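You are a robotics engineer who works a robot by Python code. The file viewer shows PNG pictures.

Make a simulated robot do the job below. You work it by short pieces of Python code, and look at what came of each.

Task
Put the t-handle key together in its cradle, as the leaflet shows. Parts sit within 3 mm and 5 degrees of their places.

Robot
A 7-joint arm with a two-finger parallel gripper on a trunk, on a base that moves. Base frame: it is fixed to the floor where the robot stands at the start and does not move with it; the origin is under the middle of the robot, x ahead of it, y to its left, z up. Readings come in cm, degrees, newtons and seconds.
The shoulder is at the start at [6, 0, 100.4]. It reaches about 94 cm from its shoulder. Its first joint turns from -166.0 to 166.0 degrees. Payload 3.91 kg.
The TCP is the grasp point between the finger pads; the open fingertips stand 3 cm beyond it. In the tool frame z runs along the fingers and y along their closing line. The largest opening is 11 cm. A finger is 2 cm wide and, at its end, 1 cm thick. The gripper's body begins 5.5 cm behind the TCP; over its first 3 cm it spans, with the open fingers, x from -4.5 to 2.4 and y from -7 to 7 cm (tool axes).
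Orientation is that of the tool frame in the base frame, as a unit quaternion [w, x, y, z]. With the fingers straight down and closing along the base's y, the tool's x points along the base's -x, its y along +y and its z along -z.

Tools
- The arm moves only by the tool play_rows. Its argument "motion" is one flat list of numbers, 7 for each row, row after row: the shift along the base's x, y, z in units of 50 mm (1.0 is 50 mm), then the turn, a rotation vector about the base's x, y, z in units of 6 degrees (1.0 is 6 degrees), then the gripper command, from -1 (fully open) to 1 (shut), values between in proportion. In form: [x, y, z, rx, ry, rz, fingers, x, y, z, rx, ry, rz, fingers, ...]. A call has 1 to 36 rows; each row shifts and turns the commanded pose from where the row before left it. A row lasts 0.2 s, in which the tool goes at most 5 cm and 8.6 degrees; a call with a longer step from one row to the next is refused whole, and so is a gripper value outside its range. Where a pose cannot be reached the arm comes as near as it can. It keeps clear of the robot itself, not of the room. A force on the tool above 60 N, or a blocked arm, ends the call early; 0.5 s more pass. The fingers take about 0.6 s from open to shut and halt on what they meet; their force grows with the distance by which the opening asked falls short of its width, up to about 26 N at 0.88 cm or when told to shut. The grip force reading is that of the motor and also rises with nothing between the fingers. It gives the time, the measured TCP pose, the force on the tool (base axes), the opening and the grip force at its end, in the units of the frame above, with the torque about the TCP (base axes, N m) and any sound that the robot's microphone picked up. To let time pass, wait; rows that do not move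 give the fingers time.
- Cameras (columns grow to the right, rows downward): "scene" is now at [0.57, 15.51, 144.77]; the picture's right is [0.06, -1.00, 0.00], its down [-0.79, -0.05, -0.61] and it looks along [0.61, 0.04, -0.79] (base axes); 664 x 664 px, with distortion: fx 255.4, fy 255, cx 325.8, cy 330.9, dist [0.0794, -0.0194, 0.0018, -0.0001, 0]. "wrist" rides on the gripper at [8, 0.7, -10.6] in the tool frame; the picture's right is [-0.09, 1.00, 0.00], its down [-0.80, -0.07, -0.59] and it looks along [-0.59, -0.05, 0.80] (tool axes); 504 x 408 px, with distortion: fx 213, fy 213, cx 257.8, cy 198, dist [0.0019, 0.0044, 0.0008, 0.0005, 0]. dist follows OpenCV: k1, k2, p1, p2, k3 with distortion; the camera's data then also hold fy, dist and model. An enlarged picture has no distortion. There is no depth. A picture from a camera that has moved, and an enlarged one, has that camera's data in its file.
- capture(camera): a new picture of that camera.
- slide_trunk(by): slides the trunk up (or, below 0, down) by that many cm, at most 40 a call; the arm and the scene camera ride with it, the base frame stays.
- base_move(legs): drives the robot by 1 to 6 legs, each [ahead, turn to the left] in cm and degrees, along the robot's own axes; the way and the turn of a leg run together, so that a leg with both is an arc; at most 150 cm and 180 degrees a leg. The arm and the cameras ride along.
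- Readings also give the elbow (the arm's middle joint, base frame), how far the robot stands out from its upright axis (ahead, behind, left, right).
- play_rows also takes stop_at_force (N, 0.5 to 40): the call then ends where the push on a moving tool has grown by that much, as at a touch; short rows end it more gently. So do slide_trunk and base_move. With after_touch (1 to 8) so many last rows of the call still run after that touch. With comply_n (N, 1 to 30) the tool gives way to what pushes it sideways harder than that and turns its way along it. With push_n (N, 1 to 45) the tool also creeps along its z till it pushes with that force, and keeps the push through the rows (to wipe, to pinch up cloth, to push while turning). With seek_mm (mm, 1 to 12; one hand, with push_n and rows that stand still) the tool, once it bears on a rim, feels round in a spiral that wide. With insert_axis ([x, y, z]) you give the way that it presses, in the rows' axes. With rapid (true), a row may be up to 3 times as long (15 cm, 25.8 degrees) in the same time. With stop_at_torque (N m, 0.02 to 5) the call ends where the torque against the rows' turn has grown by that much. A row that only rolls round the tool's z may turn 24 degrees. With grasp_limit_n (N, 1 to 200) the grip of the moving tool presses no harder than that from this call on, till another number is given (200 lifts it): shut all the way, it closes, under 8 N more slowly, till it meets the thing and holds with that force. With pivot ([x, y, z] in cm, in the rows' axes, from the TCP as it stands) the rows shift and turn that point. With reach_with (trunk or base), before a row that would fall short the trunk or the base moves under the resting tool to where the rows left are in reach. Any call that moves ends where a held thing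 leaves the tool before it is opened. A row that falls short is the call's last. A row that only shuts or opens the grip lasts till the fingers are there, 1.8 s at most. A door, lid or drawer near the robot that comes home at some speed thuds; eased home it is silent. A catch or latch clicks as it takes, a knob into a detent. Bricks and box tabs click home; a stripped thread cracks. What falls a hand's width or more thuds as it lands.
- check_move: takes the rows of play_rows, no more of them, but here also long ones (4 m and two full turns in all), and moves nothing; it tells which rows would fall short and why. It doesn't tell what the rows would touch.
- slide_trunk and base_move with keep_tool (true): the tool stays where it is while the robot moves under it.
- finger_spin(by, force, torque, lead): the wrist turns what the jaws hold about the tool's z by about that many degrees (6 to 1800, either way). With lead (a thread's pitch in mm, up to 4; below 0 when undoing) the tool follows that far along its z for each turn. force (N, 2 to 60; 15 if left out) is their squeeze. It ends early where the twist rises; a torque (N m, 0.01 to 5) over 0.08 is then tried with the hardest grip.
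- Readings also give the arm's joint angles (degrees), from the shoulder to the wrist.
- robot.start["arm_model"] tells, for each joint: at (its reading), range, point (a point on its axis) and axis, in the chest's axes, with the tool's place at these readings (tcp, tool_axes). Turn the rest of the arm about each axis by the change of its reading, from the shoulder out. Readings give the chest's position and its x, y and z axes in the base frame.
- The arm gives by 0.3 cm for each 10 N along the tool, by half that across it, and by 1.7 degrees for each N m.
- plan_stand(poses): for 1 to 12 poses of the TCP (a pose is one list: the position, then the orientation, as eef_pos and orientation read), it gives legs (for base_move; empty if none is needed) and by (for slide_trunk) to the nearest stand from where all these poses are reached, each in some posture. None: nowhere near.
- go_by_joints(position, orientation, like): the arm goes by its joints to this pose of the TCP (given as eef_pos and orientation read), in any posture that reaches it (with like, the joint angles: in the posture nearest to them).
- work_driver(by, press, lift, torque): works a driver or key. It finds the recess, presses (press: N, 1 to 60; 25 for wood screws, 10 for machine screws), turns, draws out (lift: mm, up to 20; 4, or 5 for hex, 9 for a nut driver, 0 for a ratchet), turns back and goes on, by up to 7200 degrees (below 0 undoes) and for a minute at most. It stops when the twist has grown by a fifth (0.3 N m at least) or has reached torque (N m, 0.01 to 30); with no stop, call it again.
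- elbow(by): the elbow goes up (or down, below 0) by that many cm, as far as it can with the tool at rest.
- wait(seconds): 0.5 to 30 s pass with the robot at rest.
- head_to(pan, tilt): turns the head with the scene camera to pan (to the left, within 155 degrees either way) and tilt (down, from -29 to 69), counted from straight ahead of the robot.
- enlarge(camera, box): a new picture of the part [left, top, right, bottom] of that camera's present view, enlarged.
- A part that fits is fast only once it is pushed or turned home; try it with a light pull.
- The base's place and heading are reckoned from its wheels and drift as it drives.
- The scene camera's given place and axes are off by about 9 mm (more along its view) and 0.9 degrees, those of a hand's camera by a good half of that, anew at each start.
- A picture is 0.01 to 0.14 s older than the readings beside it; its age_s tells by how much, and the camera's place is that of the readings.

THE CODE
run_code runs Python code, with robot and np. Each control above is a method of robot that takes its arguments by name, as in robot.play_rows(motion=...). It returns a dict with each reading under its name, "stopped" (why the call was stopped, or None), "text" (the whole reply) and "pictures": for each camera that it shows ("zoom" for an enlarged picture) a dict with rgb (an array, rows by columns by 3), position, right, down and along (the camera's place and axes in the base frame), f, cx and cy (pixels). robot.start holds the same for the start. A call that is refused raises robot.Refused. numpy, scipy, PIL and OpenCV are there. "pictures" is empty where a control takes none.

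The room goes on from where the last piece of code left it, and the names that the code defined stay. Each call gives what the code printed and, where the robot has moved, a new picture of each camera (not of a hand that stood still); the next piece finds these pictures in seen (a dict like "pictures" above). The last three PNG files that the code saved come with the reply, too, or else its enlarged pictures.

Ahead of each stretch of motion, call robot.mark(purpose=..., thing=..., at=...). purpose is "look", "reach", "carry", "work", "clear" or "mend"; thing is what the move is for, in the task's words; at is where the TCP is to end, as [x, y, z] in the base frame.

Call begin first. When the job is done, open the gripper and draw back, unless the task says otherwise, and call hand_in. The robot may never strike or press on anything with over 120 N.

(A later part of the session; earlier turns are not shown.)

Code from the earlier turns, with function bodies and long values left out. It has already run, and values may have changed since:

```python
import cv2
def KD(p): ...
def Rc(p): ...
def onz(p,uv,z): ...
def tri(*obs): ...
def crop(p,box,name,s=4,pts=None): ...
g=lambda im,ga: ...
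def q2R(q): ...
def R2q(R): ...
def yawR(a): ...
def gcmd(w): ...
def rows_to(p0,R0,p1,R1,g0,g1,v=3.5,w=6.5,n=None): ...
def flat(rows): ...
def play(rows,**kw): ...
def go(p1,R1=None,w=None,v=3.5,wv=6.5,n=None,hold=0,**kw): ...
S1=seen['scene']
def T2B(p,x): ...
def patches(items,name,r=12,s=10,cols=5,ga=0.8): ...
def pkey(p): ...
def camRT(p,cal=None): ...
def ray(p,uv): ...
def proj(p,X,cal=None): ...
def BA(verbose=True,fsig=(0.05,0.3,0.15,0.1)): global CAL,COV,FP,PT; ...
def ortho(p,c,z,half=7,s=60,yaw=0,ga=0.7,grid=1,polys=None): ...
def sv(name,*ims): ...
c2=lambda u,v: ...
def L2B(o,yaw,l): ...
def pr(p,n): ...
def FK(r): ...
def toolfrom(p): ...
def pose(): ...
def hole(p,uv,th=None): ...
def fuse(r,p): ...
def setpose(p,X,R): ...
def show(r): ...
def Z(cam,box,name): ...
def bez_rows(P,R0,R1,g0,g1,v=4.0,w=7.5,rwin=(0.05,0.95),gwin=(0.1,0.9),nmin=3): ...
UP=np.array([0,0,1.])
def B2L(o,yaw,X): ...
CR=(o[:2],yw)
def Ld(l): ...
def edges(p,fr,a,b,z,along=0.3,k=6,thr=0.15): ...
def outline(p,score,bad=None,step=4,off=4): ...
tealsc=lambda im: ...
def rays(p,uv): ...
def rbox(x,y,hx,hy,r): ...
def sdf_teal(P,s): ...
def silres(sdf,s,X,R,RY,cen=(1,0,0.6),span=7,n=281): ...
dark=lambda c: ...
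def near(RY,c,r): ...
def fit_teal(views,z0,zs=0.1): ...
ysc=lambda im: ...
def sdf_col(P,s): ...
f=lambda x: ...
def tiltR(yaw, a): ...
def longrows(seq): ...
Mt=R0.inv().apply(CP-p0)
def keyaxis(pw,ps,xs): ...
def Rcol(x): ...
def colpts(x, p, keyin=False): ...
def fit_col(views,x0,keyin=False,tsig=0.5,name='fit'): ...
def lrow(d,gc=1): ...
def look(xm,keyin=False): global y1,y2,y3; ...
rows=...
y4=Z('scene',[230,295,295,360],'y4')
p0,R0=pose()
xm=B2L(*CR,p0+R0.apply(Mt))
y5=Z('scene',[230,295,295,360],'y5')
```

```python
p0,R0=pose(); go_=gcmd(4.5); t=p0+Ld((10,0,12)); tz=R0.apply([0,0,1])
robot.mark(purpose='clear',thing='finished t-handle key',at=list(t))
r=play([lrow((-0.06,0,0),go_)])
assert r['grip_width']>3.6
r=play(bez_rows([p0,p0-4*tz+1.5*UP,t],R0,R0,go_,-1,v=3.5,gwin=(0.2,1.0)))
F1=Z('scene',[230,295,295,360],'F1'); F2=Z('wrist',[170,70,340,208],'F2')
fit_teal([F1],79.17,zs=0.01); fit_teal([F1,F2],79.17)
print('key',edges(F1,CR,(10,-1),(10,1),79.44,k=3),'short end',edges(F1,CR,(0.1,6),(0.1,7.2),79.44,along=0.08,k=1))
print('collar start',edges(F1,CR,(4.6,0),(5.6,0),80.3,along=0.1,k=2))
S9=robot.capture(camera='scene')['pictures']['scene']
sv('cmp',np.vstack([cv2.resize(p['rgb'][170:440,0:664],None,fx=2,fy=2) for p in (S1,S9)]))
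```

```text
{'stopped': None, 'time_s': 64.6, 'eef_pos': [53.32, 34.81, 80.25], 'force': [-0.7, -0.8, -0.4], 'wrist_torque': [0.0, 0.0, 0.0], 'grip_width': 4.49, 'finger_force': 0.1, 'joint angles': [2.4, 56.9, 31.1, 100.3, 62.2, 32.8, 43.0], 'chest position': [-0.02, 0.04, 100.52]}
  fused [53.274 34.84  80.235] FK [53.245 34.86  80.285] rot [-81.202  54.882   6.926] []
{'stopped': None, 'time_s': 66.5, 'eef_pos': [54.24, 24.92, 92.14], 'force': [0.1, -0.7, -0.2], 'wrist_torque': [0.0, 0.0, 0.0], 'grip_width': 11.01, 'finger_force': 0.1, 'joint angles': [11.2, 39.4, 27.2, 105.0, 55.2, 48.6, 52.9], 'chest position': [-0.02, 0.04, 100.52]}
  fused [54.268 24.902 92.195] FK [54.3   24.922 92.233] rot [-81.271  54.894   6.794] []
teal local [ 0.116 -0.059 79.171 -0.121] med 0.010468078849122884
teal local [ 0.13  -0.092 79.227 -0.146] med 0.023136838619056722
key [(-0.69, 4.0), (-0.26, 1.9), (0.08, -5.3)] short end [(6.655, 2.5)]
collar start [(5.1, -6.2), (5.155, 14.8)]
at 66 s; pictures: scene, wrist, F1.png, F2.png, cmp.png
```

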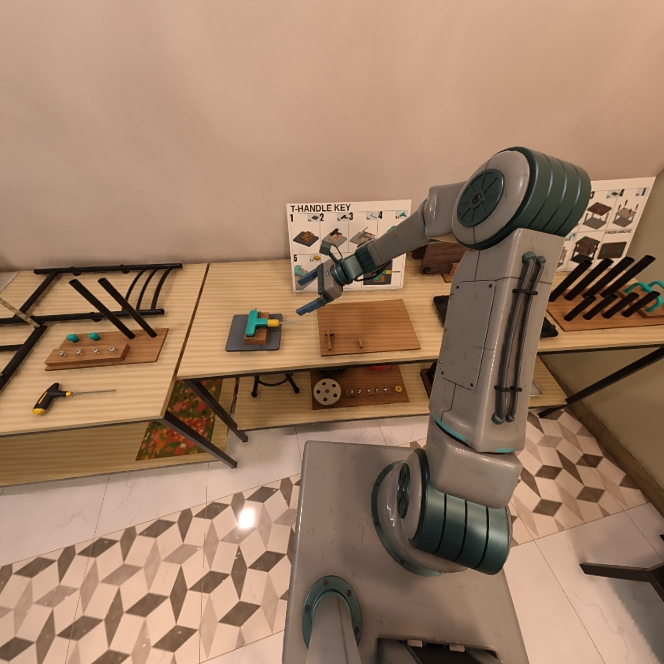

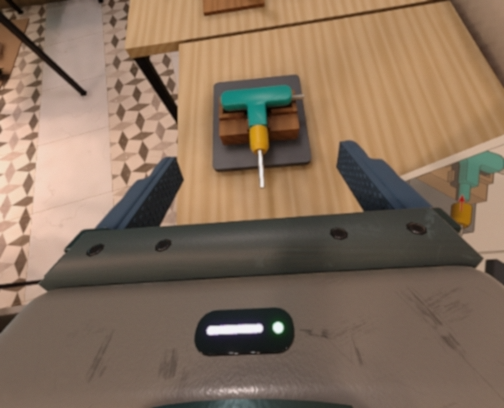

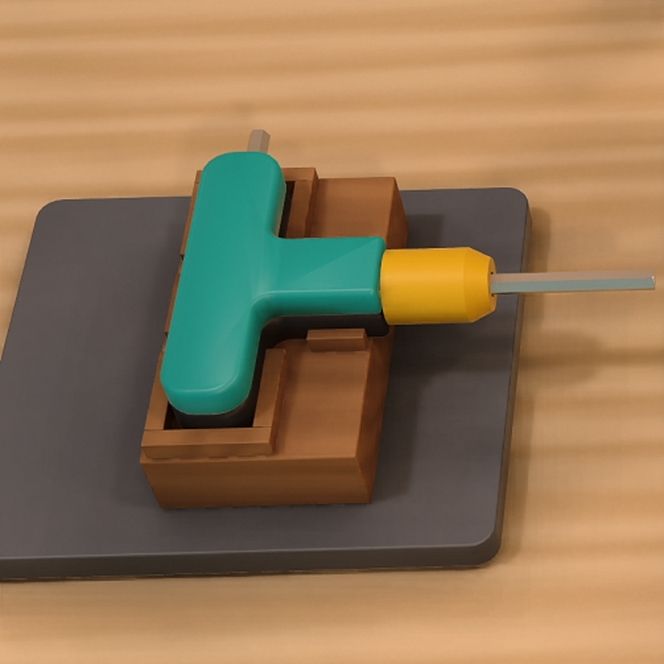

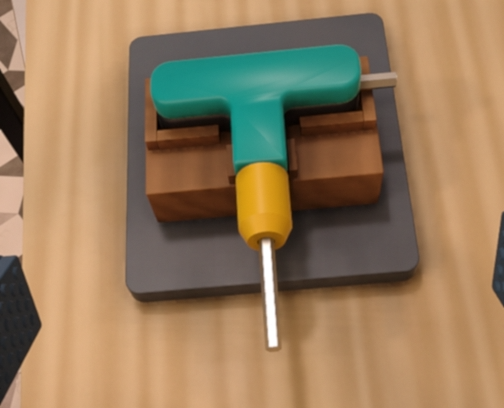

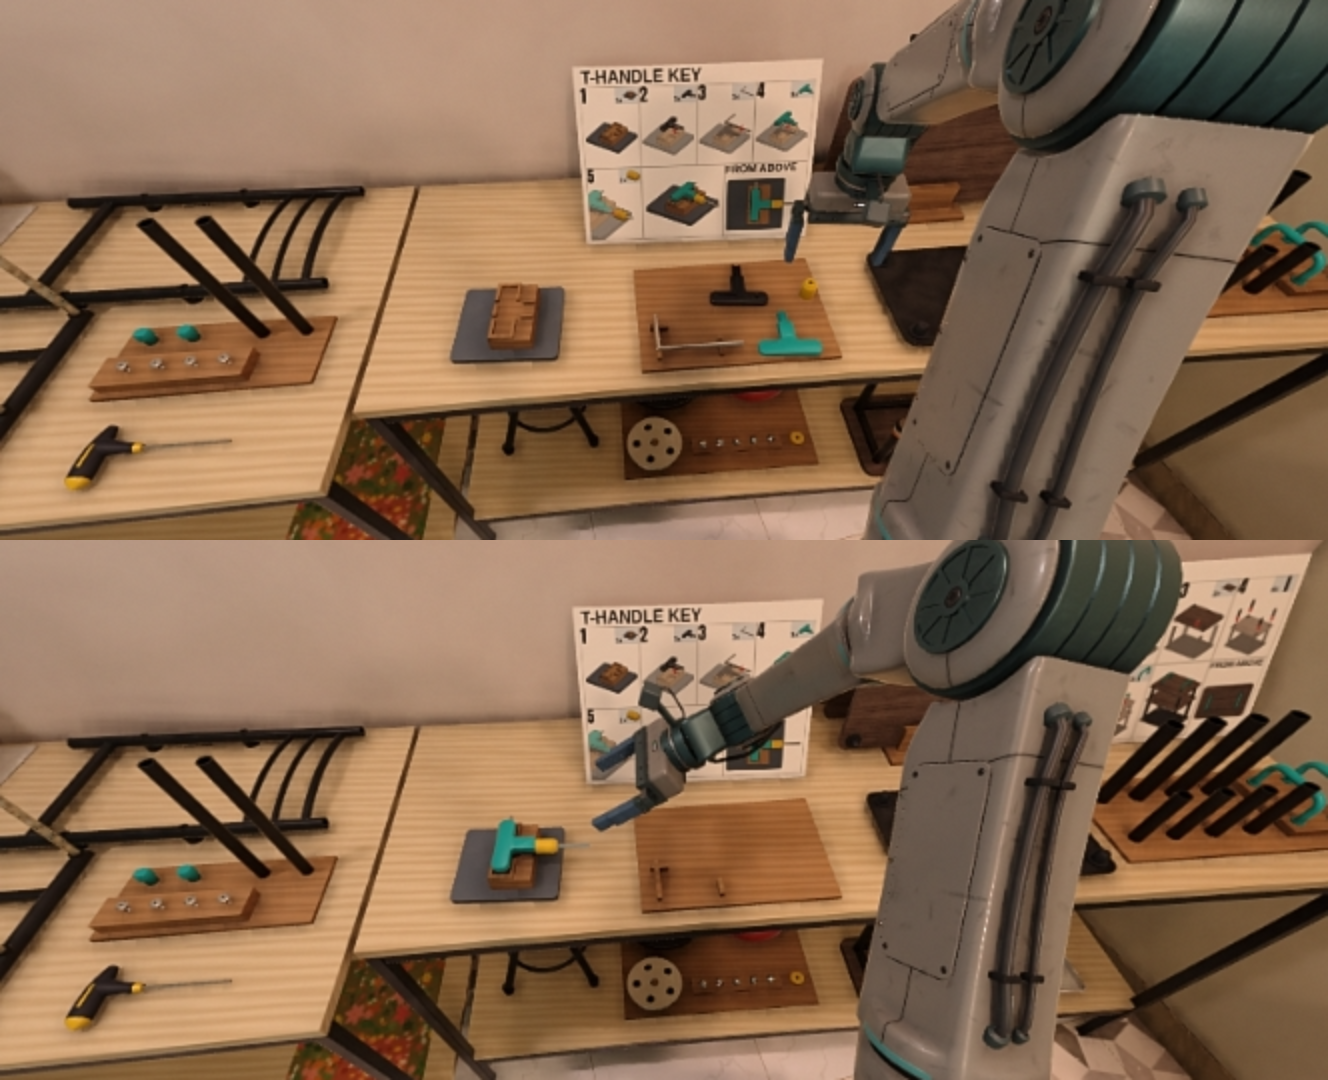

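Request:
hand_in()

```text
Handed in.
```

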